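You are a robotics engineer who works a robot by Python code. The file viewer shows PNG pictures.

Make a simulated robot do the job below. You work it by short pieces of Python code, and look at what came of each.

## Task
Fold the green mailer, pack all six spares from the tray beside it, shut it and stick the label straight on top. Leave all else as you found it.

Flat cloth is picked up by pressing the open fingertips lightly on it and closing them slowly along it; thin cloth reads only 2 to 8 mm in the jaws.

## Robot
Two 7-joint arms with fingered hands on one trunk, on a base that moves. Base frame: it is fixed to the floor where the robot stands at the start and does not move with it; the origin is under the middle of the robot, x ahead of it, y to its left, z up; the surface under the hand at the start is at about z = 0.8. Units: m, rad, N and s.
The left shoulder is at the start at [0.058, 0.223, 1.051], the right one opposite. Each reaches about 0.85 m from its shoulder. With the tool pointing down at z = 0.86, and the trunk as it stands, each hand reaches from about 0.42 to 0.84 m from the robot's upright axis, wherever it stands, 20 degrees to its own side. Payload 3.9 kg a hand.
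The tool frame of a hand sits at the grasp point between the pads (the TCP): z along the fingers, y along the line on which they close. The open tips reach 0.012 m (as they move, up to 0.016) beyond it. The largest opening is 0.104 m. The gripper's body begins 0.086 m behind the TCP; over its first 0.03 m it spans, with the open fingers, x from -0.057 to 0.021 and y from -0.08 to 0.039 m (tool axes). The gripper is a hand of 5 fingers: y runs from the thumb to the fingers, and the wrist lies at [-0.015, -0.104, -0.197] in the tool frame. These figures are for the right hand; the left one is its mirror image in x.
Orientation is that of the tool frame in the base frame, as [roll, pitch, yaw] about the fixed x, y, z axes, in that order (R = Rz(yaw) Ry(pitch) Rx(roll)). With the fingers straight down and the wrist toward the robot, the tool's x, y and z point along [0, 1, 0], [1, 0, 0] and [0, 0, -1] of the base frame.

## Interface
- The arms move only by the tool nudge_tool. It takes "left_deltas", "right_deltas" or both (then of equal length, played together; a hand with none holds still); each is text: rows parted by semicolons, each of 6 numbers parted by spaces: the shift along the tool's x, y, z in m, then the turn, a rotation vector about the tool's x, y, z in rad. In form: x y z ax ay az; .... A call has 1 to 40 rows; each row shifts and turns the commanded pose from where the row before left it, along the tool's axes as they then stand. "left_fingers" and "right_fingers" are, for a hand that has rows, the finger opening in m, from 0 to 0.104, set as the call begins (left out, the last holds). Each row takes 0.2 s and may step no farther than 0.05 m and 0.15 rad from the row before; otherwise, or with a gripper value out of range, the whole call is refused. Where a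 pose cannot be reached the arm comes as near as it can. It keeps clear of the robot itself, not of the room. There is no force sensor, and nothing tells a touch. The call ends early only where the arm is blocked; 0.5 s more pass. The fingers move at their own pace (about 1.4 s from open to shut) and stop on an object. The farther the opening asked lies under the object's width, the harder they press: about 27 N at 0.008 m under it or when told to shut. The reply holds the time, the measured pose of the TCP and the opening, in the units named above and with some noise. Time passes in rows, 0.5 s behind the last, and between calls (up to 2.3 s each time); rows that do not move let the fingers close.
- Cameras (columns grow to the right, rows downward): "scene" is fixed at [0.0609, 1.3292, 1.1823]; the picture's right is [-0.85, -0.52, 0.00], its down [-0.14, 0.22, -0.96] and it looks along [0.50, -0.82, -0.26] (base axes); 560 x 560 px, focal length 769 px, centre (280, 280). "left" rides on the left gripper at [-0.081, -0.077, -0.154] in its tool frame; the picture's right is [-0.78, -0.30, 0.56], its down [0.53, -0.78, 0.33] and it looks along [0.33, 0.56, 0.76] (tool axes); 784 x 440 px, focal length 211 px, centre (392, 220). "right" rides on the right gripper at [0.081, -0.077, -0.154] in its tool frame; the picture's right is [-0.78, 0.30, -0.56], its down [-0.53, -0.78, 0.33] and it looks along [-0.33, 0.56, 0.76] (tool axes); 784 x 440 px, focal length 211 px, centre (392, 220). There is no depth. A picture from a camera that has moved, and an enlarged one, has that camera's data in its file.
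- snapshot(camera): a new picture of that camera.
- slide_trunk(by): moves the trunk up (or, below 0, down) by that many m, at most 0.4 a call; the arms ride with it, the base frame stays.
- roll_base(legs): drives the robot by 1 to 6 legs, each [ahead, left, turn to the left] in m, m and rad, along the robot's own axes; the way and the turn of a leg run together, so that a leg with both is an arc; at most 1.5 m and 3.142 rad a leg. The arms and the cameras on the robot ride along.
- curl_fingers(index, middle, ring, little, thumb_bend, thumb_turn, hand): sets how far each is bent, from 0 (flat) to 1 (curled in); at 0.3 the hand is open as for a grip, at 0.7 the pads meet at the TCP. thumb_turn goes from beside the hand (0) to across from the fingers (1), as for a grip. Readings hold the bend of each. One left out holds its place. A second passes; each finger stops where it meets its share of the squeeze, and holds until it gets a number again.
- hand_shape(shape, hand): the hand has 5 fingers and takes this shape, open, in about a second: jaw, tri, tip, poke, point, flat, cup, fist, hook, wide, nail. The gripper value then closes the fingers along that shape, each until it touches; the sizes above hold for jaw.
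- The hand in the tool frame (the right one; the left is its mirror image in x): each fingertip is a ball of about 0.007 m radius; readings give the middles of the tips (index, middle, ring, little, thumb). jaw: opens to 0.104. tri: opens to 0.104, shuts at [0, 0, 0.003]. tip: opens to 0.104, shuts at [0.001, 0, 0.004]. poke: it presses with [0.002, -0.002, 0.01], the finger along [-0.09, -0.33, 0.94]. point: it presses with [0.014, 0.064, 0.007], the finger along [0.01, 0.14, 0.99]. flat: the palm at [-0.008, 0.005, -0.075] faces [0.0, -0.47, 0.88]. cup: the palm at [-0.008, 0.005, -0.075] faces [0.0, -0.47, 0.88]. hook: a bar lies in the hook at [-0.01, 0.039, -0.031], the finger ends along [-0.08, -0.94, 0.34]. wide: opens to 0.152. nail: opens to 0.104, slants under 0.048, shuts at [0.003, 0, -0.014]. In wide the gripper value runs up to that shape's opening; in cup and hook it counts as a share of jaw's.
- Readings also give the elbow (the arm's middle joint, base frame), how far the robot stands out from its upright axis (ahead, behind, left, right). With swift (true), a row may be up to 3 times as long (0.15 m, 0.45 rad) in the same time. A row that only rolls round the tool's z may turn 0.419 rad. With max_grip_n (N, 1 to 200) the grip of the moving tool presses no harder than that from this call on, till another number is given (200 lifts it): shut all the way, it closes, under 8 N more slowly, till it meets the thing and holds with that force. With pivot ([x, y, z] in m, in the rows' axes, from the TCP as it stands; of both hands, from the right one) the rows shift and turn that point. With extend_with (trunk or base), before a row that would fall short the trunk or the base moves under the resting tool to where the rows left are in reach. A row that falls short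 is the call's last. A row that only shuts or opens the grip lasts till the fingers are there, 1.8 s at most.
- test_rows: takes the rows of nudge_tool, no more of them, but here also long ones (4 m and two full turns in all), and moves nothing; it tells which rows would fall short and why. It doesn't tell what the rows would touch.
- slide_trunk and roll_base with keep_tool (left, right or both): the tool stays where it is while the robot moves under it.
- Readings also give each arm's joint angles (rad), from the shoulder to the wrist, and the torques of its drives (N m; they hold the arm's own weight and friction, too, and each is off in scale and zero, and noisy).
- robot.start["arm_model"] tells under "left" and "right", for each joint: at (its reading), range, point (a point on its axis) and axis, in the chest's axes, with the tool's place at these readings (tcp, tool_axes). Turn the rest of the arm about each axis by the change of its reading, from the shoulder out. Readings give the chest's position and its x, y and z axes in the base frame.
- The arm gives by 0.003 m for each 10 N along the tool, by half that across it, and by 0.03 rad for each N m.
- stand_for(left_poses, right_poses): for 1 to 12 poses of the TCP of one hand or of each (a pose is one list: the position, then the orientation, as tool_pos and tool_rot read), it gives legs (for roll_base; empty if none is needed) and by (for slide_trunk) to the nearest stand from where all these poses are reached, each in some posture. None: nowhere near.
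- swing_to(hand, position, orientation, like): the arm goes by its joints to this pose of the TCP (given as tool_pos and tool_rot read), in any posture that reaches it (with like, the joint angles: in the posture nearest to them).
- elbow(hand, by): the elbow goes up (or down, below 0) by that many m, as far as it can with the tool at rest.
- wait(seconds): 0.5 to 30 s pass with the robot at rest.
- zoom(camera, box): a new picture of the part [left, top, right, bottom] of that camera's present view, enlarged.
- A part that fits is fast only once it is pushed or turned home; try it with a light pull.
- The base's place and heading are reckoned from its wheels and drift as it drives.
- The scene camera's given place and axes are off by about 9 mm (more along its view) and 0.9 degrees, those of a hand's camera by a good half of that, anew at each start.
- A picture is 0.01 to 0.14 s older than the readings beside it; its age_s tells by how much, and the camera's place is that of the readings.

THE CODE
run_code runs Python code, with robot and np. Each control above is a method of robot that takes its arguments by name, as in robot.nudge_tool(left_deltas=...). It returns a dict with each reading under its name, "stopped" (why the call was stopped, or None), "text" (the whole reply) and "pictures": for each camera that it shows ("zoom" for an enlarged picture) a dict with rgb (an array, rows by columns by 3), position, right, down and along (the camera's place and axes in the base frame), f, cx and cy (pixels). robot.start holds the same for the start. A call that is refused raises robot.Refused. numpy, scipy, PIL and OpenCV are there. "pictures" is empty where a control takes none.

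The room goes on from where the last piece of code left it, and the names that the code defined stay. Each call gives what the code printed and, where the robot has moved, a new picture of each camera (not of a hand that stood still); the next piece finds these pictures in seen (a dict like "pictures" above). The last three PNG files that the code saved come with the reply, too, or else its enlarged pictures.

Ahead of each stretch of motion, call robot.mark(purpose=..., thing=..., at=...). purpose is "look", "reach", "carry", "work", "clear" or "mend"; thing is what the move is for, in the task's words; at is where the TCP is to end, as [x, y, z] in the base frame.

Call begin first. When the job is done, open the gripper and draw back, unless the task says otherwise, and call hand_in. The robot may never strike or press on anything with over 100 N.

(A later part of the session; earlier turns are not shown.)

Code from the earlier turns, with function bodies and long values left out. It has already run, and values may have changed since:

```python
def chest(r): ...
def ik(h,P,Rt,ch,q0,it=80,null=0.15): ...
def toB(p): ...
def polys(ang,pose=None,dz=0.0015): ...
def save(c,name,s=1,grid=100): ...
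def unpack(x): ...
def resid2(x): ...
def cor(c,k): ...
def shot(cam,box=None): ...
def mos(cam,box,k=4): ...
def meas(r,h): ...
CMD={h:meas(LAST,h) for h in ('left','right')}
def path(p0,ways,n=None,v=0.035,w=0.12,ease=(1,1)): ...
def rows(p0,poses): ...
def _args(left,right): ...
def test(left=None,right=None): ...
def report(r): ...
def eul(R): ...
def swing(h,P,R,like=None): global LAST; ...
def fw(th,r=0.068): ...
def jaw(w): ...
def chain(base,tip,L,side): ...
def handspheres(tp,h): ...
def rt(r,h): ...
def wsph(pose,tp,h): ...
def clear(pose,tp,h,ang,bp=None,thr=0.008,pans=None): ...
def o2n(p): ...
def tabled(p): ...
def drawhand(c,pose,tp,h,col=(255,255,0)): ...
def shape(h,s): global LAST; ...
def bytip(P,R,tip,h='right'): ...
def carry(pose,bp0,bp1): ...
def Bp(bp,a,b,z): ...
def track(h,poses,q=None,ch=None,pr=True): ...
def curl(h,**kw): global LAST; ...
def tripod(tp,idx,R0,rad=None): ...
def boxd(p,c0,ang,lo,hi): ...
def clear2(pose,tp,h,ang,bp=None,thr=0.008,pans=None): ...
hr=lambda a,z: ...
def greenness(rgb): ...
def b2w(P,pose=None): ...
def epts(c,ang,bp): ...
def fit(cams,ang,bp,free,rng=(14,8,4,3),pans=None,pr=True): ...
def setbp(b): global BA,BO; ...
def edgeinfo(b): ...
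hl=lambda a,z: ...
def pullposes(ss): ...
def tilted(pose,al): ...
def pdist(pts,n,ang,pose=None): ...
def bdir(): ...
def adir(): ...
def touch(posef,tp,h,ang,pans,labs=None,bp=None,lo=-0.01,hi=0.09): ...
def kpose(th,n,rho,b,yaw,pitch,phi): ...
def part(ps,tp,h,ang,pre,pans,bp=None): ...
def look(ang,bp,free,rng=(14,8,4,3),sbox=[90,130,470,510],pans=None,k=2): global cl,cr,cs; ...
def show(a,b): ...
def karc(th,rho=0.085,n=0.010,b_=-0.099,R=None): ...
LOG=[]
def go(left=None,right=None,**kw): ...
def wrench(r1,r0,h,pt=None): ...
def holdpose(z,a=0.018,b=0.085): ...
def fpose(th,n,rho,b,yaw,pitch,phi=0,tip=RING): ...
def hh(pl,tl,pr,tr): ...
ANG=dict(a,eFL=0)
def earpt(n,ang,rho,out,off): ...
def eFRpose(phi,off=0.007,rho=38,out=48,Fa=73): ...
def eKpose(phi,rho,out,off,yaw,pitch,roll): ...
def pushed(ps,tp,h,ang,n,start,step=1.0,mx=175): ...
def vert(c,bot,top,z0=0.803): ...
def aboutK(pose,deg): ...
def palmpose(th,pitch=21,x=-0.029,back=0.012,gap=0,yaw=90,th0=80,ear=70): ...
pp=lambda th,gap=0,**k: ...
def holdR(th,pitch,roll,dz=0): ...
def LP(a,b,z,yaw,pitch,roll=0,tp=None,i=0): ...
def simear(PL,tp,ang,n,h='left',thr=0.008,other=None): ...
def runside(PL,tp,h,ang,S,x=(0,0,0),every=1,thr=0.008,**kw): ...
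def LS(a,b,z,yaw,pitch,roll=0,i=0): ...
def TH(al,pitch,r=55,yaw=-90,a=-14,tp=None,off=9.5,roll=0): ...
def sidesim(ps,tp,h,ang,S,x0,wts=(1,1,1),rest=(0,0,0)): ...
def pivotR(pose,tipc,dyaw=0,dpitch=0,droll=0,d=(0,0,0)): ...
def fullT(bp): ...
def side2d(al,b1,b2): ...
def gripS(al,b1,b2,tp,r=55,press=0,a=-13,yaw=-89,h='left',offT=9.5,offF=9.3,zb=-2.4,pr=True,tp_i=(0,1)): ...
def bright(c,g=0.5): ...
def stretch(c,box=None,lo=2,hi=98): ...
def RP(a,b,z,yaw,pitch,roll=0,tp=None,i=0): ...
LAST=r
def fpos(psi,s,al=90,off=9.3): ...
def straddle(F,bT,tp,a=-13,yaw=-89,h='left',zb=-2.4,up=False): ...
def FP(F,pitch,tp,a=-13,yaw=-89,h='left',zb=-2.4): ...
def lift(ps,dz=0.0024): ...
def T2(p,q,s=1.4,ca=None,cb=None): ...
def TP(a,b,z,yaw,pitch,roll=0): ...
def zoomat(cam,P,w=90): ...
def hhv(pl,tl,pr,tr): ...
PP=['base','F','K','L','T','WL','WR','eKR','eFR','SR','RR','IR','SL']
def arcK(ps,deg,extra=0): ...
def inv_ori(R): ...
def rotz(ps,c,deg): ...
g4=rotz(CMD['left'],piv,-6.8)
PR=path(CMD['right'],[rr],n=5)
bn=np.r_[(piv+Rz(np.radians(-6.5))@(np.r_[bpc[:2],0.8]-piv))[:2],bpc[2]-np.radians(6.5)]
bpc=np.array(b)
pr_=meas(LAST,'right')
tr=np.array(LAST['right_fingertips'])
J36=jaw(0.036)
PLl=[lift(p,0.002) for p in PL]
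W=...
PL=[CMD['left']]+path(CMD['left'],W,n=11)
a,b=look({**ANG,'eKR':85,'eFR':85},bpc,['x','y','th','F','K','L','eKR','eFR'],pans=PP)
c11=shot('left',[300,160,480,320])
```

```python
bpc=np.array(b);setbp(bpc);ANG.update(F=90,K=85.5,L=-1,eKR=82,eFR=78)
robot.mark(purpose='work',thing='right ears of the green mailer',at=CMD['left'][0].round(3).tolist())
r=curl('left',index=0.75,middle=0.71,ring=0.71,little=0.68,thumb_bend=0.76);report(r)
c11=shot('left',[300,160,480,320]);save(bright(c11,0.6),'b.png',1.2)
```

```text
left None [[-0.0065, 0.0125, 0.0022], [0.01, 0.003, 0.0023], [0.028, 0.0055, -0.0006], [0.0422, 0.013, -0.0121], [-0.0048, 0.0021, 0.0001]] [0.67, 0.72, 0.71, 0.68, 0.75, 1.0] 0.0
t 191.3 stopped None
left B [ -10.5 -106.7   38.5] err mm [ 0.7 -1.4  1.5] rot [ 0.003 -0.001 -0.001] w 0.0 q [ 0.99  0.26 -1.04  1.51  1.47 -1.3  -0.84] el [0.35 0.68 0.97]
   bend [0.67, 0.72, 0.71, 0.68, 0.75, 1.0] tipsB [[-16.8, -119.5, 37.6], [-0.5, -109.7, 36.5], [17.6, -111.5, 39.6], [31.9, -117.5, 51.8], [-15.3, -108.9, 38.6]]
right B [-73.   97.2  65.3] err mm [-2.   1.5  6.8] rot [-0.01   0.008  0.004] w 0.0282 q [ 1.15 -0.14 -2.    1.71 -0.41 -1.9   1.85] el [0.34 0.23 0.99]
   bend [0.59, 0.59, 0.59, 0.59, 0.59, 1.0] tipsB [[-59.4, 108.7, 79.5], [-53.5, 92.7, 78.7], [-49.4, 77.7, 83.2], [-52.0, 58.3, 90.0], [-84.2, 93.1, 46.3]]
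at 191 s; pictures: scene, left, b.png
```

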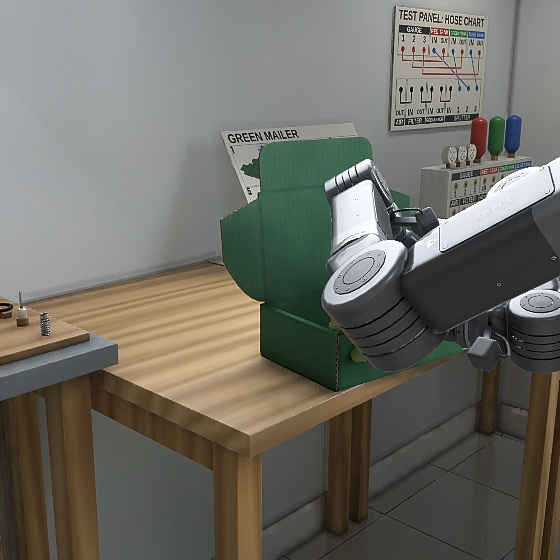

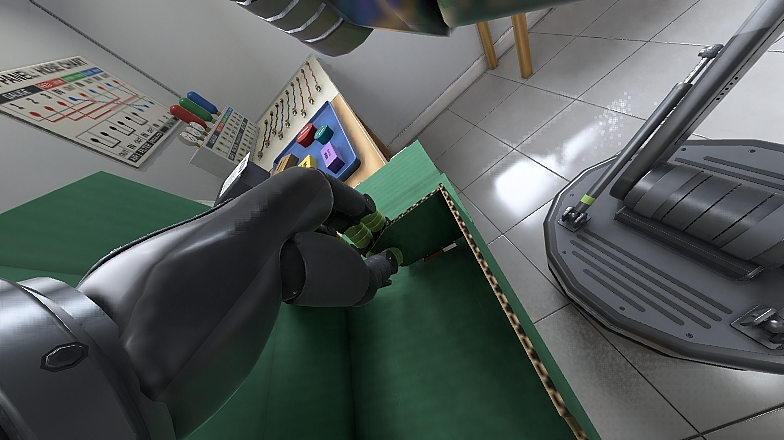

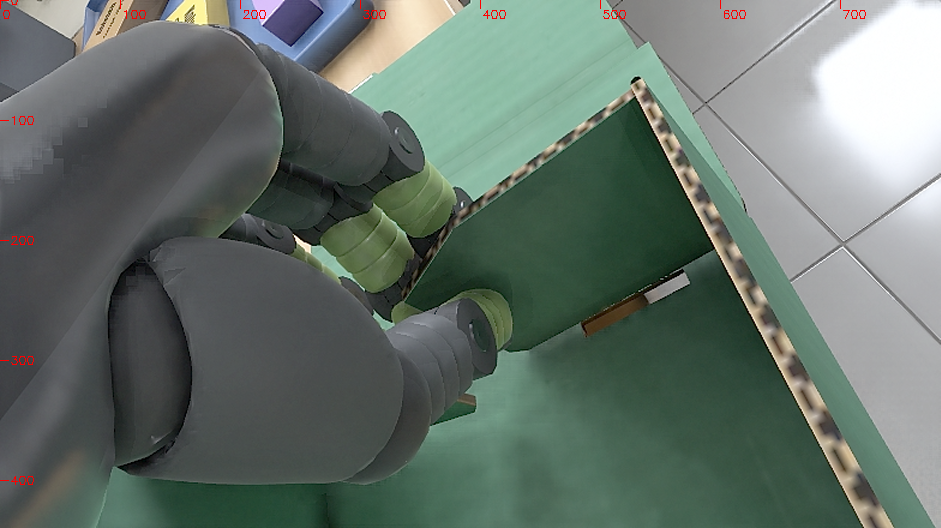

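```python
a,b=look({**ANG,'eKR':100,'eFR':91},bpc,['x','y','th','F','K','L','eFR'],pans=[p for p in PP if p!='eKR'])
bpc=np.array(b);setbp(bpc);ANG.update(a);ANG['eKR']=100
tl=np.array(LAST['left_fingertips'])*[-1,1,1];pl=meas(LAST,'left')
J90=jaw(0.09)
for pitch in (70,78,85):
  for yaw in (10,25,40):
    ps=RP(-60,-212,-22,yaw,pitch,0,J90,0)
    q,e,m,pts=ik('right',ps[0],ps[1],chest(LAST),np.array(LAST['right_joint angles']),it=200,null=0.03)
    print(pitch,yaw,'ik %.3f m %.2f'%(e,m),q.round(2),'el',pts[3].round(2),'wr',pts[5].round(2),clear2(ps,J90,'right',ANG,thr=0.02))
```

```text
fit {'x': 0.5021, 'y': 0.4161, 'th': -0.3581, 'F': 90.8, 'K': 85.1, 'L': -1.6, 'eFR': 83.7} n 641 inl 374 med 0.85
centre depth 65.1 lateral -280.9 turn vs table -8.7
70 10 ik 0.000 m 0.54 [-0.1   0.55 -1.13  1.64 -1.88 -1.46  2.13] el [0.01 0.03 0.86] wr [0.13 0.26 0.7 ] ['SR:index2- 19.7', 'RR:index2- 14.5', 'IR:middle2- -3.5', 'table:middle3 16.7']
70 25 ik 0.000 m 0.59 [ 0.06  0.74 -1.33  1.67 -1.87 -1.41  2.3 ] el [ 0.05 -0.02  0.89] wr [0.13 0.2  0.7 ] ['RR:index2- 17.4', 'IR:middle2- -5.7', 'table:ring3 10.8']
70 40 ik 0.000 m 0.49 [ 0.26  0.87 -1.55  1.64 -1.93 -1.37  2.51] el [ 0.09 -0.05  0.93] wr [0.15 0.14 0.7 ] ['RR:index3- 19.1', 'IR:ring1- -9.5', 'table:ring3 2.5']
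78 10 ik 0.000 m 0.44 [-0.04  0.5  -1.15  1.48 -1.98 -1.57  2.23] el [0.03 0.05 0.85] wr [0.14 0.26 0.67] ['RR:index2- 16.0', 'IR:middle2- -0.2', 'table:middle3 16.7']
78 25 ik 0.000 m 0.48 [ 0.1   0.67 -1.35  1.5  -1.97 -1.53  2.39] el [ 0.06 -0.    0.88] wr [0.15 0.2  0.67] ['RR:index2- 18.8', 'IR:middle2- -2.1', 'table:ring3 11.1']
78 40 ik 0.000 m 0.41 [ 0.28  0.78 -1.57  1.47 -2.   -1.51  2.59] el [ 0.1  -0.03  0.91] wr [0.16 0.14 0.67] ['RR:index3- 19.2', 'IR:middle2- -4.6', 'table:ring3 2.8']
85 10 ik 0.000 m 0.34 [ 0.    0.44 -1.15  1.32 -2.06 -1.67  2.31] el [0.04 0.06 0.84] wr [0.16 0.26 0.64] ['RR:index2- 17.3', 'IR:middle2- 2.1', 'table:middle3 16.8']
85 25 ik 0.000 m 0.37 [ 0.13  0.59 -1.35  1.35 -2.04 -1.64  2.47] el [0.07 0.02 0.87] wr [0.16 0.2  0.64] ['RR:index3- 19.2', 'IR:middle2- 1.2', 'table:ring3 11.4']
85 40 ik 0.000 m 0.35 [ 0.29  0.69 -1.56  1.32 -2.06 -1.64  2.66] el [ 0.11 -0.01  0.89] wr [0.18 0.15 0.64] ['RR:index3- 19.2', 'IR:middle2- -0.4', 'table:ring3 3.0']
at 191 s; pictures: a.png, b.png, c.png
```

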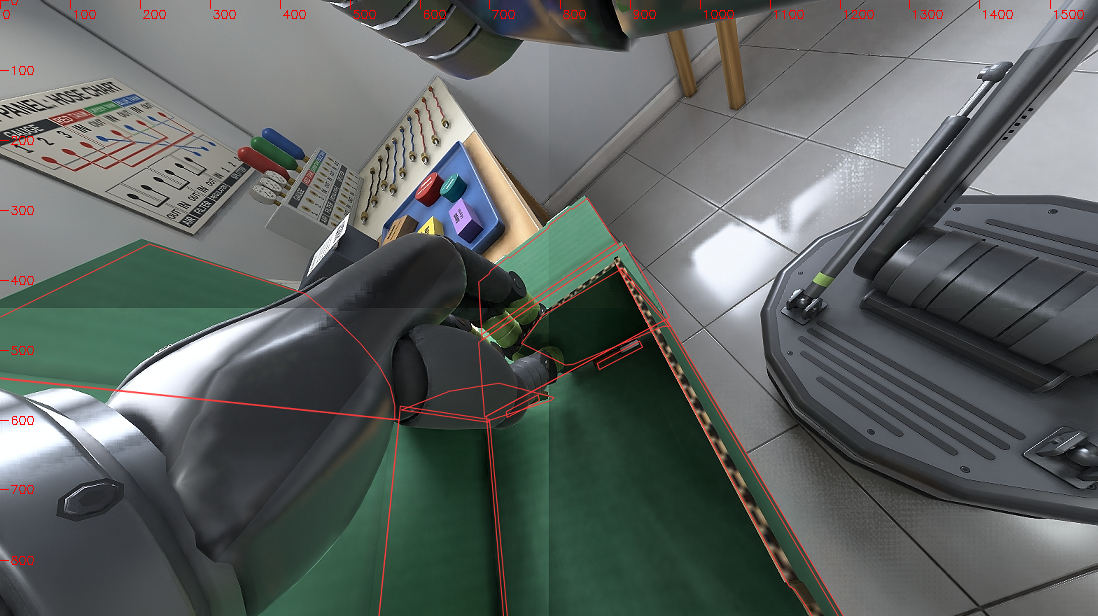

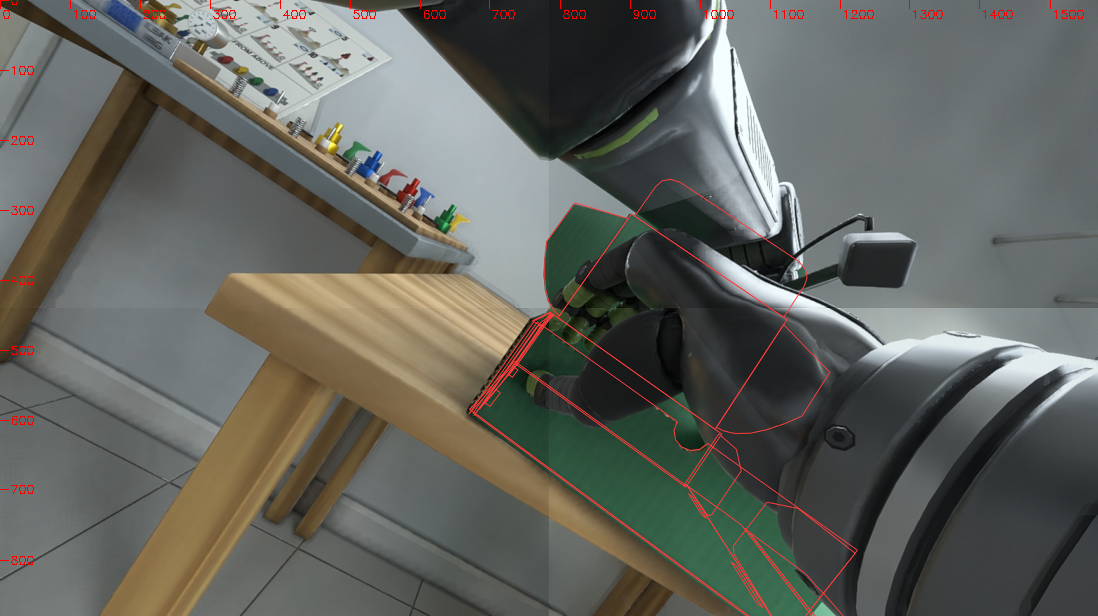

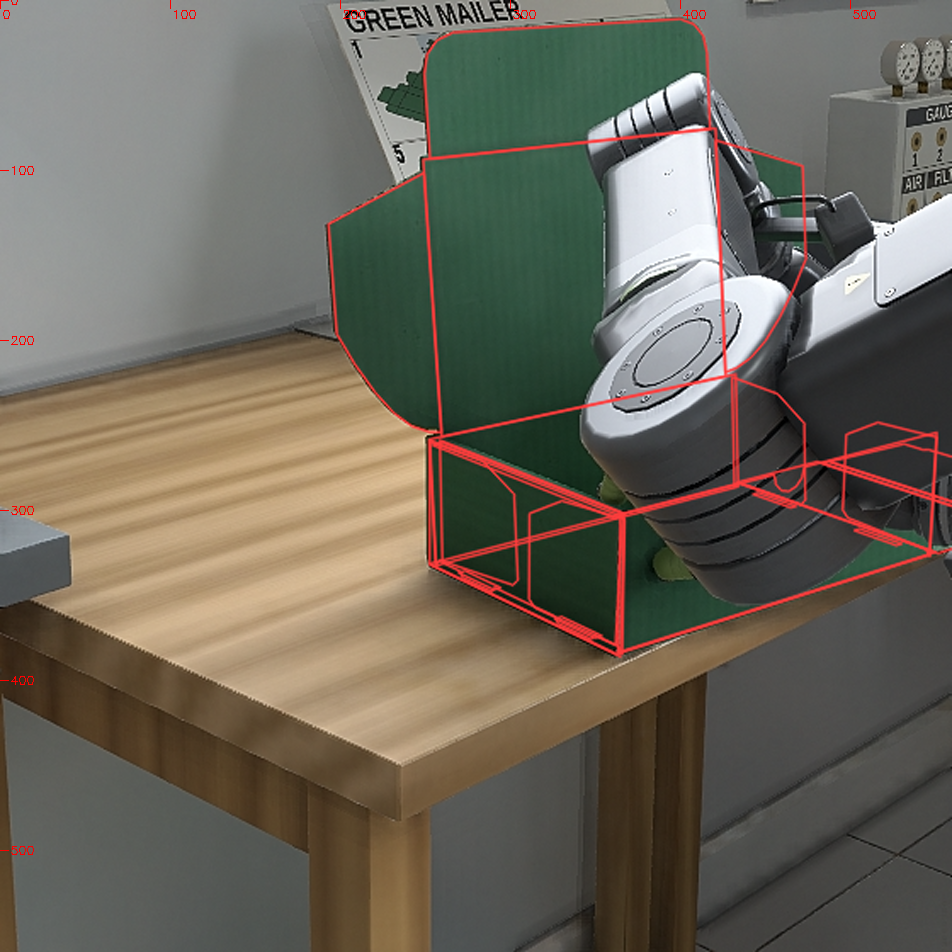

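```python
def RT(a,b,z,yaw,pitch,roll=0,tp=None,i=0): return RP(a,b,z,yaw,pitch,roll,J90 if tp is None else tp,i)
tr=np.array(LAST['right_fingertips'])
print(inv_ori(CMD['right'][1]),inv_ori(CMD['left'][1]),toB(CMD['left'][0])*1000)
t=toB(CMD['right'][0])*1000
r1=(CMD['right'][0]-adir()*0.016+[0,0,0.02],CMD['right'][1])
WA=[r1,TP(-150,45,60,22,54),TP(-150,-110,-5,20,68),RT(-105,-208,-30,17,78),RT(-58,-212,-25,14,80)]
PRa=path(CMD['right'],WA,v=0.04,w=0.12);print(len(PRa))
t=toB(CMD['left'][0])*1000
lh=TP(t[0],t[1]+14,t[2]-2,inv_ori(CMD['left'][1])[0],16,0)
PLa=[CMD['left']]*6+path(CMD['left'],[lh],n=5);PLa+=[lh]*(len(PRa)-len(PLa))
for i,ps in enumerate(PRa):
    tp=jaw(min(0.09,0.028+0.015*(i+1)))
    print((toB(ps[0])*1000).round(0),clear2(ps,tp,'right',ANG,thr=0.015),hh(PLa[i],tl,ps,tp))
def arcp(phi,r=95,off=11): 
    t=np.radians(phi);return -118.5-r*np.cos(t)-off*np.sin(t),1.5+r*np.sin(t)-off*np.cos(t)
WB=[RT(-56,*arcp(6,94,14),14,80),RT(-50,*arcp(22,95,13),16,78),RT(-44,*arcp(40),20,75),RT(-40,*arcp(55),24,72)]
PRb=path(WA[-1],WB,v=0.003,w=0.03)
A2={**ANG,'eFR':97,'eKR':105}
x=runside(PRb,J90,'right',A2,'R',x=(0,0,0),every=5,wts=(1,1,1))
print(clear2(lift(lh),tl,'left',{**A2,'SR':x[0],'RR':x[1],'IR':x[2]},thr=0.02))
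q=track('right',PRa);q=track('right',PRb[::3],q)
test(PLa,PRa)
```

```text
[22. 50. -0.] [-88.   6.   0.] [  -9.8066 -104.9483   37.    ]
14
[-81.  97.  75.] ['F:thumb3- 12.0', 'RL:index3- 12.2', 'IL:index3- 13.6'] camera-palm 29
[-105.   86.   76.] [] camera-little1 31
[-137.   60.   67.] [] camera-little1 37
[-154.   36.   56.] [] camera-ring1 45
[-160.    5.   44.] [] camera-middle1 58
[-161.  -32.   30.] [] camera-middle1 79
[-158.  -70.   14.] [] thumb2-ring3 95
[-151. -105.   -2.] [] index2-ring3 91
[-142. -137.  -24.] [] index2-middle3 92
[-132. -170.  -51.] [] index3-index3 106
[-123. -200.  -72.] [] index3-index3 125
[-113. -221.  -79.] [] index3-index3 137
[ -84. -222.  -77.] ['IR:middle2- 9.7'] index3-index3 124
[ -68. -221.  -75.] ['IR:middle2- 2.5', 'table:middle3 13.6'] index3-index3 116
[ -58. -212.  -24.] [ -75. -222. -125.] [0. 0. 0.] {} []
[ -57. -213.   -9.] [ -74. -223. -111.] [5. 2. 2.] {'middle2': 'IR a-72 r115 n-10 c-0.0'} []
[ -55. -213.    5.] [ -73. -223.  -96.] [11.  4.  4.] {'middle2': 'IR a-74 r117 n-10 c0.0'} []
[ -51. -212.   20.] [ -71. -223.  -81.] [16.  7.  6.] {'middle2': 'IR a-74 r121 n-10 c0.0', 'index2': 'IR a-66 r98 n-10 c0.2'} []
[ -48. -209.   34.] [ -70. -222.  -67.] [24.  7.  6.] {'index2': 'IR a-62 r100 n-10 c-0.0'} []
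[ -45. -203.   47.] [ -69. -216.  -53.] [31.  9.  7.] {'index2': 'IR a-59 r101 n-10 c-0.0'} []
[ -43. -195.   59.] [ -68. -210.  -40.] [39. 11.  8.] {'index3': 'IR a-43 r94 n-10 c-0.0', 'index2': 'IR a-56 r102 n-10 c-0.0'} []
[ -40. -184.   71.] [ -68. -202.  -27.] [48. 12.  9.] {'index3': 'IR a-40 r94 n-10 c0.0'} []
[ -40. -182.   73.] [ -68. -200.  -25.] [49. 12.  9.] {'index3': 'IR a-40 r94 n-10 c-0.0'} []
['eKR:little2+ -8.5', 'eFR:index3- -7.9']
right ik err 0.0000 margin 0.16 q [ 0.02  0.53 -1.22  1.43 -1.98 -1.6   2.29] elbow [0.04 0.04 0.85] wrist [0.15 0.24 0.66]
right ik err 0.0000 margin 0.42 q [ 0.02  0.77 -1.17  1.98 -1.81 -1.25  2.06] elbow [ 0.04 -0.03  0.9 ] wrist [0.16 0.22 0.79]
every row is in reach
left fingertips at the last pose, as now bent (base frame): [[0.45, 0.323, 0.839], [0.47, 0.327, 0.837], [0.486, 0.319, 0.84], [0.498, 0.311, 0.853], [0.457, 0.333, 0.839]]
right fingertips at the last pose, as now bent (base frame): [[0.369, 0.239, 0.745], [0.367, 0.222, 0.745], [0.361, 0.206, 0.747], [0.348, 0.192, 0.75], [0.36, 0.234, 0.703]]
at 191 s; pictures: scene
```

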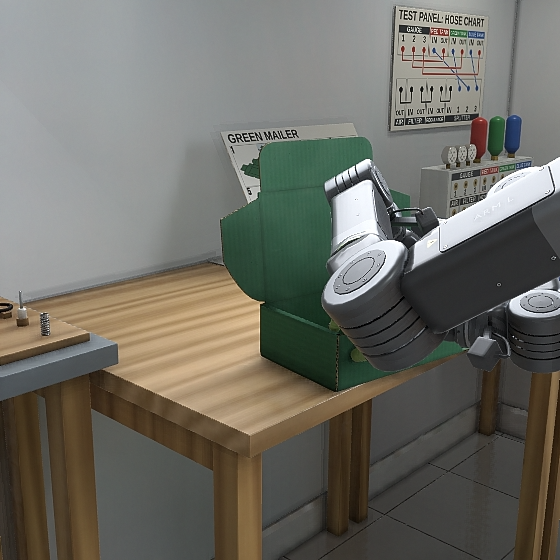

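```python
J55=jaw(0.055);J40=jaw(0.040)
def THR(al,pitch,r=55,yaw=89,a=-14,tp=None,off=9.5,roll=0):
    t=np.radians(al);return RP(a,-(118.5+r*np.cos(t)+off*np.sin(t)),1.5+r*np.sin(t)-off*np.cos(t),yaw,pitch,roll,J55 if tp is None else tp,4)
WC=[RT(-36,-172,92,45,66,0,J55),RT(-24,-150,108,75,56,0,J55),THR(72,52),THR(89,48),THR(89,38)]
PRc=path(WB[-1],WC,v=0.003,w=0.03)
x2=runside(PRc,J55,'right',{**ANG,'eFR':90,'eKR':90},'R',x=x,every=5)
q1=track('right',PRc[::2],q)
WD=[FP(fpos(105,27),25,J36,yaw=89,h='right',zb=0),FP([80,44],8,J36,yaw=89,h='right',zb=0),FP([82,18],2,J36,yaw=89,h='right',zb=0)]
q2=track('right',path(WC[-1],WD,v=0.01,w=0.06),q1)
seq=PRa[1::2]+WB+path(WB[-1],WC,n=10)+WD
print(len(seq));_=test([lh]*len(seq),seq)
```

```text
[ -44. -184.   58.] [ -62. -198.   -7.] [46. 12.  9.] {'index2': 'IR a-54 r95 n-10 c-0.0'} []
[ -41. -179.   74.] [ -59. -198.   10.] [51. 12.  9.] {'index3': 'IR a-41 r93 n-10 c0.0'} []
[ -38. -175.   87.] [ -55. -197.   24.] [53. 17. 14.] {'index3': 'IR a-38 r101 n-10 c0.0'} []
[ -35. -170.   95.] [ -50. -196.   33.] [54. 21. 17.] {'index3': 'IR a-35 r107 n-10 c-0.0'} []
[ -31. -164.  101.] [ -45. -195.   41.] [55. 24. 21.] {'index3': 'IR a-31 r112 n-10 c0.0'} []
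[ -28. -158.  106.] [ -38. -194.   47.] [55. 28. 24.] {'index3': 'IR a-28 r117 n-10 c0.0'} []
[ -25. -152.  108.] [ -31. -191.   51.] [55. 30. 27.] {'index3': 'IR a-25 r119 n-10 c0.0'} []
[ -22. -143.  107.] [ -24. -184.   51.] [56. 35. 31.] {'index3': 'IR a-22 r120 n-10 c0.0'} []
[ -20. -128.  106.] [ -19. -170.   51.] [52. 45. 41.] {'thumb3': 'SR a-19 r71 n-10 c0.0', 'index3': 'IR a-20 r131 n-10 c0.0'} []
[ -19. -111.  105.] [ -16. -154.   51.] [63. 44. 40.] {'thumb3': 'SR a-16 r60 n-10 c-0.0', 'index3': 'IR a-19 r127 n-10 c0.0', 'middle3': 'IR a-2 r127 n-10 c0.1'} []
[-19. -94. 105.] [ -14. -139.   52.] [78. 40. 36.] {'thumb3': 'SR a-14 r54 n-10 c0.0', 'middle3': 'IR a-2 r123 n-10 c0.0', 'index3': 'IR a-19 r122 n-10 c0.3'} []
[-19. -80. 106.] [ -14. -129.   57.] [89. 34. 30.] {'thumb3': 'SR a-14 r56 n-10 c0.0', 'middle3': 'IR a-2 r122 n-10 c0.0', 'index3': 'IR a-19 r122 n-10 c0.3'} ['eFR:thumb3- 3.7']
[-19. -74.  99.] [ -14. -129.   57.] [89. 40. 36.] {'middle3': 'IR a-2 r124 n-10 c-0.0', 'thumb3': 'SR a-14 r55 n-10 c0.0', 'index3': 'IR a-19 r123 n-10 c0.3'} ['eFR:thumb3- 3.7']
[-19. -74.  98.] [ -14. -129.   56.] [89. 40. 36.] {'thumb3': 'SR a-14 r55 n-10 c0.0', 'middle3': 'IR a-2 r124 n-10 c0.0', 'index3': 'IR a-19 r123 n-10 c0.3'} ['eFR:thumb3- 4.0']
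right ik err 0.1164 margin 0.01 q [ 1.93  0.72 -2.56  1.97 -1.8  -0.62  2.99] elbow [ 0.29 -0.04  1.21] wrist [0.4  0.14 0.99]
F [83.8 75.9] pitch 25 thumb [ -16.6 -130.1   55.8]
F [80 44] pitch 8 thumb [ -16.6 -130.1   38.3]
F [82 18] pitch 2 thumb [ -16.6 -132.4   17.5]
right ik err 0.1220 margin 0.01 q [ 2.02  0.43 -2.56  1.93 -0.62  0.01  2.31] elbow [0.33 0.04 1.25] wrist [0.42 0.22 1.02]
24
right hand would fall short: row 18, 19, 20, 21, 22, 23 (row 18: joint 3, 7 at its end (1 is at the shoulder); short by 0.01 m and 0.087 rad; another posture of the arm reaches the last pose; with extend_with the robot looks for a place from which the rows are in reach)
left fingertips at the last pose, as now bent (base frame): [[0.45, 0.323, 0.839], [0.47, 0.327, 0.837], [0.486, 0.319, 0.84], [0.498, 0.311, 0.853], [0.457, 0.333, 0.839]]
right fingertips at the last pose, as now bent (base frame): [[0.451, 0.344, 0.818], [0.467, 0.337, 0.818], [0.482, 0.332, 0.822], [0.497, 0.327, 0.834], [0.441, 0.301, 0.817]]
at 191 s; pictures: scene
```

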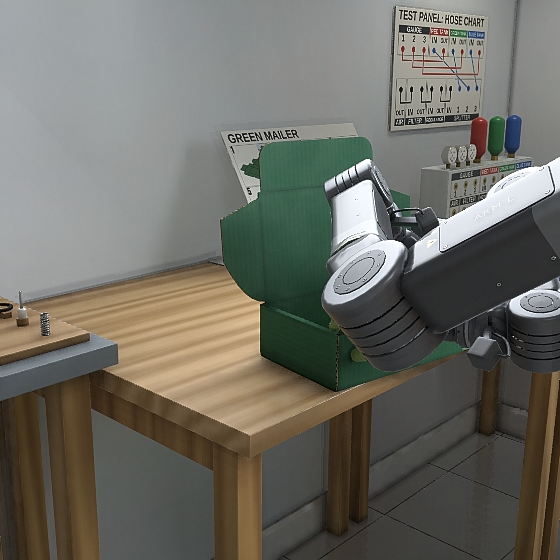

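```python
print([ (j['range']) for j in (robot.start['arm_model']['right']['joints'] if isinstance(robot.start['arm_model']['right'],dict) and 'joints' in robot.start['arm_model']['right'] else [])] or robot.start['arm_model']['right'])
for r_ in LOG:
    if 114<r_['time']<130: print(r_['time'],np.round(r_['left_joint angles'],2),np.round(r_['left_elbow'],2))
full=path(WA[-1],WB+WC+WD,v=0.012,w=0.06)
q=np.array([1.24,.83,-1.45,1.86,1.42,-.74,-.52]);ch=chest(LAST)
for i,ps in list(enumerate(full))[::-1]:
    q,e,m,pts=ik('right',ps[0],ps[1],ch,q,it=60,null=0.03)
    if i%3==0: print(i,inv_ori(ps[1]),'%.3f %.2f'%(e,m),q.round(2),pts[3].round(2),pts[5].round(2))
```

```text
{'at': [1.81218, 0.17069, -1.18176, 1.77046, -2.10015, 1.91148, -1.74725], 'range': [[-1.15192, 2.96706], [-0.40143, 2.56563], [-2.56563, 2.56563], [0.03491, 2.51327], [-2.86234, 2.86234], [-2.00713, 2.00713], [-3.00197, 3.00197]], 'point': [[0.0388, -0.1558, 0.0001], [0.0388, -0.2253, 0.0], [0.1329, -0.2421, 0.0232], [0.3535, -0.2628, 0.0855], [0.3599, -0.1729, 0.1259], [0.3332, 0.0177, 0.1985], [0.3732, 0.0178, 0.1607]], 'axis': [[0.0004, -1.0, -0.0022], [0.24, 0.0022, -0.9708], [0.9567, -0.17, 0.2362], [-0.2845, -0.3757, 0.882], [-0.1298, 0.9266, 0.3529], [-0.6762, 0.1775, -0.715], [0.7268, 0.0028, -0.6868]], 'slides': [False, False, False, False, False, False, False], 'tcp': [0.4692, 0.0334, 0.0215], 'tool_axes': [[-0.0006, 1.0, 0.0034], [0.9859, 0.0, 0.1672], [0.1672, 0.0035, -0.9859]]}
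114.4 [ 0.04  0.62 -0.2   2.05  1.37 -0.82 -0.77] [0.11 0.82 0.88]
120.2 [-0.34  0.61  0.12  1.9   2.3  -0.64 -1.7 ] [0.01 0.83 0.9 ]
121.9 [-0.34  0.6   0.12  1.9   2.3  -0.64 -1.71] [0.01 0.83 0.9 ]
126.2 [ 0.67  0.58 -0.48  1.29  2.21 -1.48 -1.47] [0.27 0.8  0.93]
128.9 [ 0.85  0.57 -0.65  1.27  2.01 -1.51 -1.38] [0.31 0.79 0.96]
45 [89.  2.  0.] 0.000 0.58 [ 1.15  0.78 -1.41  1.93  1.3  -0.85 -0.17] [ 0.26 -0.04  1.04] [0.42 0.21 1.01]
42 [89.  8. -0.] 0.000 0.54 [ 1.02  0.82 -1.23  1.98  1.33 -0.84 -0.24] [ 0.24 -0.05  1.02] [0.42 0.19 1.03]
39 [89. 19. -0.] 0.000 0.51 [ 0.87  0.88 -1.08  2.01  1.45 -0.72 -0.41] [ 0.21 -0.07  1.  ] [0.4  0.17 1.02]
36 [89. 29. -0.] 0.000 0.51 [ 0.69  0.9  -0.91  2.    1.63 -0.63 -0.67] [ 0.18 -0.07  0.98] [0.4  0.14 1.  ]
33 [89. 39. -0.] 0.000 0.56 [ 0.43  0.78 -0.62  1.96  1.78 -0.68 -0.94] [ 0.14 -0.04  0.93] [0.39 0.13 0.97]
30 [89. 49. -0.] 0.000 0.61 [ 0.2   0.54 -0.27  1.9   1.83 -0.91 -1.16] [0.1  0.02 0.87] [0.39 0.11 0.93]
27 [83. 54. -0.] 0.000 0.56 [ 0.    0.4  -0.01  1.95  1.81 -1.02 -1.24] [0.05 0.06 0.84] [0.35 0.08 0.91]
24 [73. 57. -0.] 0.000 0.45 [-0.17  0.29  0.13  2.06  1.77 -0.97 -1.27] [-0.    0.09  0.84] [0.29 0.08 0.9 ]
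21 [64. 60. -1.] 0.000 0.38 [-0.3   0.19  0.16  2.13  1.77 -0.84 -1.39] [-0.04  0.13  0.84] [0.26 0.1  0.89]
18 [54. 63. -1.] 0.000 0.35 [-0.41  0.09  0.14  2.16  1.84 -0.7  -1.59] [-0.08  0.16  0.85] [0.22 0.12 0.87]
15 [44. 66. -0.] 0.000 0.36 [-0.5  -0.04  0.12  2.15  1.96 -0.63 -1.86] [-0.1   0.21  0.86] [0.2  0.15 0.85]
12 [34. 69. -0.] 0.000 0.19 [-0.56 -0.22  0.12  2.1   2.13 -0.65 -2.19] [-0.11  0.27  0.87] [0.18 0.19 0.82]
9 [25. 72. -0.] 0.000 0.02 [-0.59 -0.38  0.15  2.    2.3  -0.74 -2.51] [-0.1   0.32  0.89] [0.16 0.22 0.79]
6 [19. 76. -0.] 0.002 0.01 [-0.56 -0.39  0.2   1.83  2.52 -0.89 -2.74] [-0.1   0.32  0.89] [0.16 0.23 0.75]
3 [15. 79. -0.] 0.004 0.01 [-0.5  -0.39  0.25  1.64  2.63 -1.05 -2.88] [-0.08  0.32  0.88] [0.15 0.23 0.7 ]
0 [14. 80. -0.] 0.006 0.01 [-0.42 -0.39  0.31  1.46  2.65 -1.18 -2.93] [-0.06  0.31  0.87] [0.15 0.24 0.66]
at 191 s; pictures: none, as the robot has not moved
```

```python
qn=np.array([0.2,0.54,-0.27,1.9,1.83,-0.91,-1.16])
for w in (0.055,0.08):
 tp=jaw(w)
 for pitch in (58,68):
  for yaw in (60,72,85):
    ps=RP(-58,-232,-30,yaw,pitch,0,tp,2)
    # raise until it touches
    for dz in np.arange(-0.03,0.04,0.001):
        p2=(ps[0]+[0,0,dz],ps[1]);p,rad,l=wsph(p2,tp,'right');d,s=pdist(p,'IR',ANG);d=d-rad
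        if d.min()<0: break
    i=d.argmin()
    q,e,m,pts=ik('right',p2[0],p2[1],ch,qn,it=200,null=0.03)
    print(w,pitch,yaw,'tipz %.0f'%(-30+dz*1000),l[i],(toB(p[i])*1000).round(0),'ik %.3f m %.2f'%(e,m),q.round(2),'el',pts[3].round(2),[c for c in clear2(p2,tp,'right',ANG,thr=0.02) if c[0] not in 'IR'])
```

```text
0.055 58 60 tipz -45 ring1 [ -73. -256.   -9.] ik 0.000 m 0.40 [-0.45  0.    0.33  1.74  1.98 -1.15 -1.95] el [-0.09  0.19  0.85] ['table:little3 16.3']
0.055 58 72 tipz -46 ring1 [ -70. -267.  -10.] ik 0.000 m 0.52 [-0.35  0.12  0.32  1.64  1.98 -1.31 -1.88] el [-0.06  0.15  0.84] ['table:little3 12.2']
0.055 58 85 tipz -45 ring1 [ -62. -265.   -9.] ik 0.000 m 0.55 [-0.23  0.27  0.23  1.52  2.02 -1.46 -1.85] el [-0.02  0.1   0.84] ['table:little3 8.1']
0.055 68 60 tipz -39 ring1 [ -74. -258.   -9.] ik 0.000 m 0.35 [-0.37 -0.06  0.38  1.59  2.1  -1.32 -2.08] el [-0.06  0.21  0.84] ['table:little3 17.0']
0.055 68 72 tipz -40 ring1 [ -68. -260.  -10.] ik 0.000 m 0.47 [-0.28  0.07  0.35  1.49  2.09 -1.46 -1.99] el [-0.04  0.16  0.83] ['table:little3 12.7']
0.055 68 85 tipz -40 ring1 [ -61. -262.  -10.] ik 0.000 m 0.42 [-0.17  0.22  0.25  1.36  2.12 -1.59 -1.95] el [-0.    0.11  0.83] ['table:little3 8.4']
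0.08 58 60 tipz -39 ring1 [ -74. -258.   -9.] ik 0.000 m 0.40 [-0.45 -0.    0.35  1.73  1.99 -1.17 -1.97] el [-0.09  0.19  0.85] ['table:little3 17.7']
0.08 58 72 tipz -39 ring1 [ -68. -261.   -9.] ik 0.000 m 0.52 [-0.35  0.12  0.33  1.63  1.98 -1.33 -1.89] el [-0.06  0.15  0.84] ['table:little3 13.2']
0.08 58 85 tipz -39 ring1 [ -62. -262.   -9.] ik 0.000 m 0.53 [-0.23  0.28  0.24  1.49  2.03 -1.48 -1.87] el [-0.02  0.1   0.84] ['table:little3 8.7']
0.08 68 60 tipz -32 ring1 [ -76. -262.   -8.] ik 0.000 m 0.35 [-0.37 -0.05  0.39  1.57  2.1  -1.34 -2.09] el [-0.06  0.2   0.84] ['table:little3 18.4']
0.08 68 72 tipz -34 ring1 [ -70. -265.  -10.] ik 0.000 m 0.48 [-0.28  0.07  0.35  1.47  2.09 -1.48 -2.01] el [-0.04  0.16  0.83] ['table:little3 13.7']
0.08 68 85 tipz -33 ring1 [ -62. -267.   -9.] ik 0.000 m 0.40 [-0.16  0.22  0.25  1.34  2.13 -1.61 -1.96] el [-0.    0.11  0.83] ['table:little3 9.0']
at 191 s; pictures: none, as the robot has not moved
```

```python
J60=jaw(0.06)
def RT(a,b,z,yaw,pitch,roll=0,tp=None,i=0): return RP(a,b,z,yaw,pitch,roll,J60 if tp is None else tp,i)
und=RT(-54,-230,-48,72,63,0,J60,2)
WA=[r1,TP(-150,45,62,27,44),TP(-165,-110,50,52,34),TP(-160,-215,-5,70,48),RT(-100,-236,-50,72,62,0,J60,2),und]
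PRa=path(CMD['right'],WA,v=0.042,w=0.13);print(len(PRa))
PLa=[CMD['left']]*7+path(CMD['left'],[lh],n=5);PLa+=[lh]*(len(PRa)-len(PLa))
for i,ps in enumerate(PRa):
    tp=jaw(min(0.06,0.028+0.015*(i+1)))
    print((toB(ps[0])*1000).round(0),clear2(ps,tp,'right',ANG,thr=0.015),hh(PLa[i],tl,ps,tp))
WB=[RT(-54,-226,0,72,63,0,J60,2),RT(-62,-205,45,74,62),RT(-46,-186,72,78,59),RT(-38,-172,84,80,56)]
PRb=path(und,WB,v=0.003,w=0.03)
x=runside(PRb,J60,'right',A2,'R',x=(0,0,0),every=4,wts=(1,1,1),thr=0.015)
print(clear2(lift(lh),tl,'left',{**A2,'SR':x[0],'RR':x[1],'IR':x[2]},thr=0.02))
WC=[RT(-26,-150,100,85,54,0,J55),THR(72,52),THR(89,48),THR(89,38)]
q=track('right',PRa);q=track('right',PRb[::3],q);q=track('right',path(WB[-1],WC+WD,v=0.01,w=0.06),q)
seq=PRa+WB+path(WB[-1],WC,n=8)+WD
print(len(seq));_=test((PLa+[lh]*40)[:len(seq)],seq)
```

```text
15
[-82.  97.  76.] ['F:thumb3- 12.7', 'RL:index3- 12.9', 'IL:index3- 14.3'] camera-palm 28
[-107.   84.   75.] [] camera-palm 29
[-140.   57.   65.] [] camera-little1 36
[-158.   29.   60.] [] camera-ring1 42
[-165.   -9.   57.] [] camera-ring1 45
[-166.  -53.   55.] [] camera-middle1 59
[-165.  -95.   52.] [] camera-middle1 81
[-165. -131.   45.] [] index1-little3 85
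[-166. -167.   31.] [] index1-little3 96
[-164. -199.   10.] [] index1-ring2 114
[-157. -221.  -15.] [] index2-ring2 130
[-146. -236.  -60.] [] index2-ring2 150
[-130. -245.  -83.] [] index2-ring2 161
[-102. -242.  -83.] ['IR:ring1- 9.4'] index3-middle2 147
[ -86. -238.  -81.] ['IR:ring1- 6.0', 'table:little3 8.4'] index3-middle2 137
[ -85. -217.  -49.] [ -91. -252. -115.] [0. 0. 0.] {} ['table:little3 8.5']
[ -86. -216.  -37.] [ -91. -251. -103.] [2. 1. 1.] {'ring1': 'IR a-64 r136 n-11 c0.0'} ['table:little3 8.6']
[ -86. -215.  -25.] [ -91. -249.  -91.] [6. 3. 2.] {'ring1': 'IR a-64 r135 n-11 c0.0', 'middle1': 'IR a-78 r127 n-9 c0.0'} ['table:little3 8.6']
[ -86. -214.  -14.] [ -91. -249.  -79.] [10.  4.  4.] {'middle1': 'IR a-78 r128 n-9 c0.0'} ['table:little3 8.3']
[ -85. -213.   -2.] [ -91. -248.  -67.] [13.  6.  5.] {'middle1': 'IR a-78 r130 n-9 c0.0'} ['table:little3 9.4']
[ -83. -213.    9.] [ -88. -247.  -56.] [17.  8.  7.] {'middle1': 'IR a-75 r132 n-11 c0.0'} ['table:little3 14.7']
[ -78. -211.   20.] [ -83. -246.  -45.] [20. 10.  9.] {'middle1': 'IR a-70 r134 n-11 c0.0'} []
[ -72. -209.   30.] [ -76. -244.  -35.] [23. 11. 10.] {'middle1': 'IR a-63 r137 n-11 c0.0'} []
[ -65. -206.   40.] [ -69. -242.  -24.] [28. 10.  9.] {'middle2': 'IR a-50 r110 n-10 c-0.0'} []
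[ -59. -203.   50.] [ -63. -240.  -15.] [32. 12. 10.] {'middle2': 'IR a-44 r113 n-10 c0.0'} []
[ -54. -197.   59.] [ -58. -235.   -5.] [36. 14. 12.] {'middle2': 'IR a-39 r113 n-10 c0.0'} []
[ -49. -190.   67.] [ -52. -229.    4.] [42. 14. 11.] {'index3': 'IR a-49 r95 n-10 c-0.0', 'middle2': 'IR a-33 r113 n-10 c-0.0'} ['table:thumb3 13.0']
[ -44. -183.   75.] [ -46. -223.   13.] [49. 13. 10.] {'index3': 'IR a-44 r96 n-10 c0.0'} ['table:thumb3 11.2']
[ -39. -174.   82.] [ -41. -217.   21.] [54. 15. 12.] {'index3': 'IR a-39 r96 n-10 c-0.0'} ['table:thumb3 14.7']
[ -38. -172.   84.] [ -40. -215.   23.] [56. 16. 12.] {'index3': 'IR a-38 r97 n-10 c0.0'} []
['eKR:little2+ -8.5', 'eFR:index3- -7.9']
right ik err 0.0259 margin 0.01 q [ 0.7   0.99 -1.98  1.53 -2.22 -1.25  2.99] elbow [ 0.15 -0.08  0.99] wrist [0.21 0.04 0.72]
right ik err 0.0470 margin 0.01 q [ 1.61  1.06 -2.56  1.95 -2.04 -0.97  2.99] elbow [ 0.21 -0.1   1.13] wrist [0.31 0.05 0.88]
right ik err 0.1219 margin 0.01 q [ 2.02  0.43 -2.56  1.93 -0.62  0.01  2.31] elbow [0.33 0.04 1.25] wrist [0.42 0.22 1.02]
30
right hand would fall short: row 7, 8 (row 7: the arm would meet the robot's body; short by 0.032 m and 0.087 rad; another posture of the arm reaches the last pose; with extend_with the robot looks for a place from which the rows are in reach)
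left fingertips at the last pose, as now bent (base frame): [[0.45, 0.323, 0.839], [0.47, 0.327, 0.837], [0.486, 0.319, 0.84], [0.498, 0.311, 0.853], [0.457, 0.333, 0.839]]
right fingertips at the last pose, as now bent (base frame): [[0.452, 0.344, 0.818], [0.467, 0.337, 0.818], [0.483, 0.332, 0.822], [0.498, 0.327, 0.834], [0.441, 0.301, 0.817]]
at 191 s; pictures: scene
```

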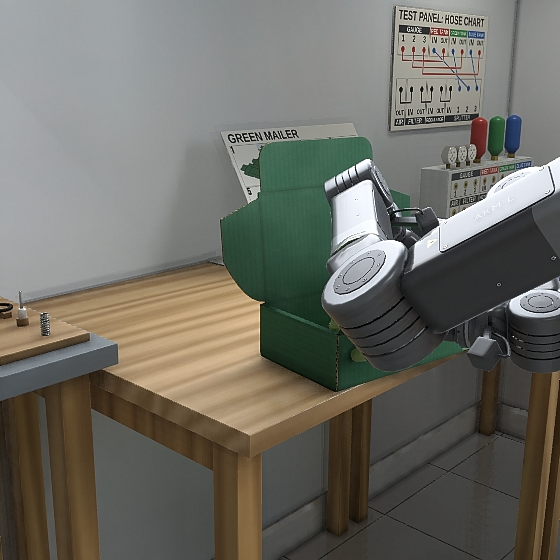

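```python
def tryW(WA,pr=False):
    PRa=path(CMD['right'],WA,v=0.042,w=0.135)
    PLa=[CMD['left']]*8+path(CMD['left'],[lh],n=5);PLa+=[lh]*(len(PRa)-len(PLa))
    q=np.array(LAST['right_joint angles'])
    for i,ps in enumerate(PRa):
        tp=jaw(min(0.06,0.028+0.015*(i+1)))
        q,e,m,pts=ik('right',ps[0],ps[1],ch,q,it=25,null=0.03)
        if pr: print((toB(ps[0])*1000).round(0),inv_ori(ps[1]),clear2(ps,tp,'right',ANG,thr=0.015),hh(PLa[i],tl,ps,tp),'%.3f'%e,q.round(2),pts[5].round(2))
    seq=PRa+WB+path(WB[-1],WC,n=6)+WD
    r=robot.test_rows(**_args((PLa+[lh]*40)[:len(seq)],seq));print(len(PRa),r['text'].split('\n')[0])
    return PLa,PRa
WA=[r1,TP(-135,50,70,27,34),TP(-135,-70,70,42,10),TP(-130,-195,60,68,12),TP(-138,-235,-5,72,42),RT(-100,-236,-50,72,62,0,J60,2),und]
PLa,PRa=tryW(WA,True)
```

```text
[-82.  97.  76.] [22. 50.  0.] ['F:thumb3- 13.1', 'RL:index3- 12.9', 'IL:index3- 14.3'] camera-palm 28 0.000 [ 1.01 -0.1  -1.85  1.73 -0.57 -1.85  1.66] [0.24 0.51 0.92]
[-103.   86.   77.] [24. 45. -0.] [] camera-palm 24 0.000 [ 0.86 -0.06 -1.72  1.83 -0.66 -1.8   1.48] [0.22 0.51 0.94]
[-126.   64.   72.] [26. 38. -0.] [] camera-palm 23 0.000 [ 0.71 -0.01 -1.6   1.96 -0.68 -1.76  1.3 ] [0.2  0.49 0.96]
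[-138.   42.   70.] [28. 32. -0.] [] camera-little1 19 0.000 [ 0.59  0.04 -1.48  2.09 -0.63 -1.72  1.14] [0.2  0.46 0.98]
[-141.   14.   70.] [32. 25. -1.] [] camera-palm 12 0.000 [ 0.51  0.1  -1.37  2.22 -0.52 -1.7   0.98] [0.2  0.43 1.  ]
[-139.  -19.   70.] [36. 19. -1.] ['F:ring3- 12.1'] camera-palm 9 0.000 [ 0.46  0.17 -1.24  2.33 -0.36 -1.71  0.84] [0.21 0.39 1.02]
[-136.  -53.   70.] [40. 13. -0.] ['F:ring3- 6.7'] camera-palm 21 0.000 [ 0.45  0.25 -1.11  2.43 -0.15 -1.74  0.75] [0.22 0.35 1.04]
[-134.  -88.   70.] [46. 10.  0.] ['F:ring3- 4.7'] palm-little1 42 0.008 [ 0.44  0.39 -1.01  2.5   0.06 -1.68  0.69] [0.23 0.31 1.04]
[-132. -129.   68.] [53. 11.  0.] ['F:ring3- 3.4', 'eFR:ring3- 5.2'] palm-little2 40 0.068 [ 0.4   0.64 -0.92  2.5   0.25 -1.47  0.64] [0.25 0.25 1.02]
[-130. -168.   65.] [60. 11.  0.] [] index1-ring2 52 0.094 [ 0.34  0.92 -0.82  2.5   0.45 -1.18  0.56] [0.25 0.19 1.01]
[-130. -194.   60.] [68. 12.  0.] [] index1-ring2 65 0.080 [ 0.31  1.13 -0.78  2.5   0.61 -0.9   0.43] [0.25 0.15 1.01]
[-132. -208.   52.] [69. 19.  0.] [] index1-ring2 81 0.061 [ 0.1   1.29 -0.72  2.5   0.46 -0.56  0.47] [0.22 0.12 0.99]
[-136. -219.   38.] [70. 26.  0.] [] index1-ring2 95 0.000 [-0.19  1.34 -0.58  2.5   0.15 -0.26  0.65] [0.19 0.11 0.97]
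[-138. -228.   19.] [71. 33.  0.] [] index1-ring2 108 0.000 [-0.5   1.24 -0.35  2.39 -0.1  -0.01  0.75] [0.18 0.09 0.93]
[-138. -234.   -1.] [72. 41.  0.] [] index2-ring2 120 0.000 [-0.59  1.11 -0.29  2.24 -0.16  0.25  0.7 ] [0.17 0.07 0.88]
[-137. -238.  -30.] [72. 48.  0.] ['IR:little3+ 13.3'] index2-ring2 131 0.000 [-0.56  0.97 -0.32  2.04 -0.17  0.49  0.62] [0.17 0.06 0.82]
[-135. -241.  -67.] [72. 55.  0.] [] index2-ring2 149 0.000 [-0.47  0.83 -0.38  1.8  -0.18  0.75  0.55] [0.17 0.05 0.76]
[-131. -245.  -83.] [72. 62. -0.] [] index2-ring2 161 0.000 [-0.4   0.74 -0.41  1.61 -0.16  0.96  0.51] [0.17 0.05 0.72]
[-104. -241.  -83.] [72. 63.  0.] ['IR:ring1- 10.1'] index3-middle2 147 0.000 [-0.31  0.74 -0.44  1.56 -0.15  0.97  0.55] [0.19 0.04 0.71]
[ -86. -238.  -81.] [72. 63. -0.] ['IR:ring1- 6.0', 'table:little3 8.4'] index3-middle2 137 0.000 [-0.25  0.74 -0.45  1.53 -0.15  0.97  0.57] [0.21 0.04 0.71]
20 right hand would fall short: row 8, 9, 10, 11, 12, 13, 14, 15, 16, 17, 18, 19, 24, 25, 26, 27, 28, 29, 30, 31, 32 (row 8: joint 4 at its end (1 is at the shoulder); short by 0.006 m and 0.017 rad; another posture of the arm reaches the last pose; with extend_with the robot looks for a place from which the rows are in reach)
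at 191 s; pictures: scene
```

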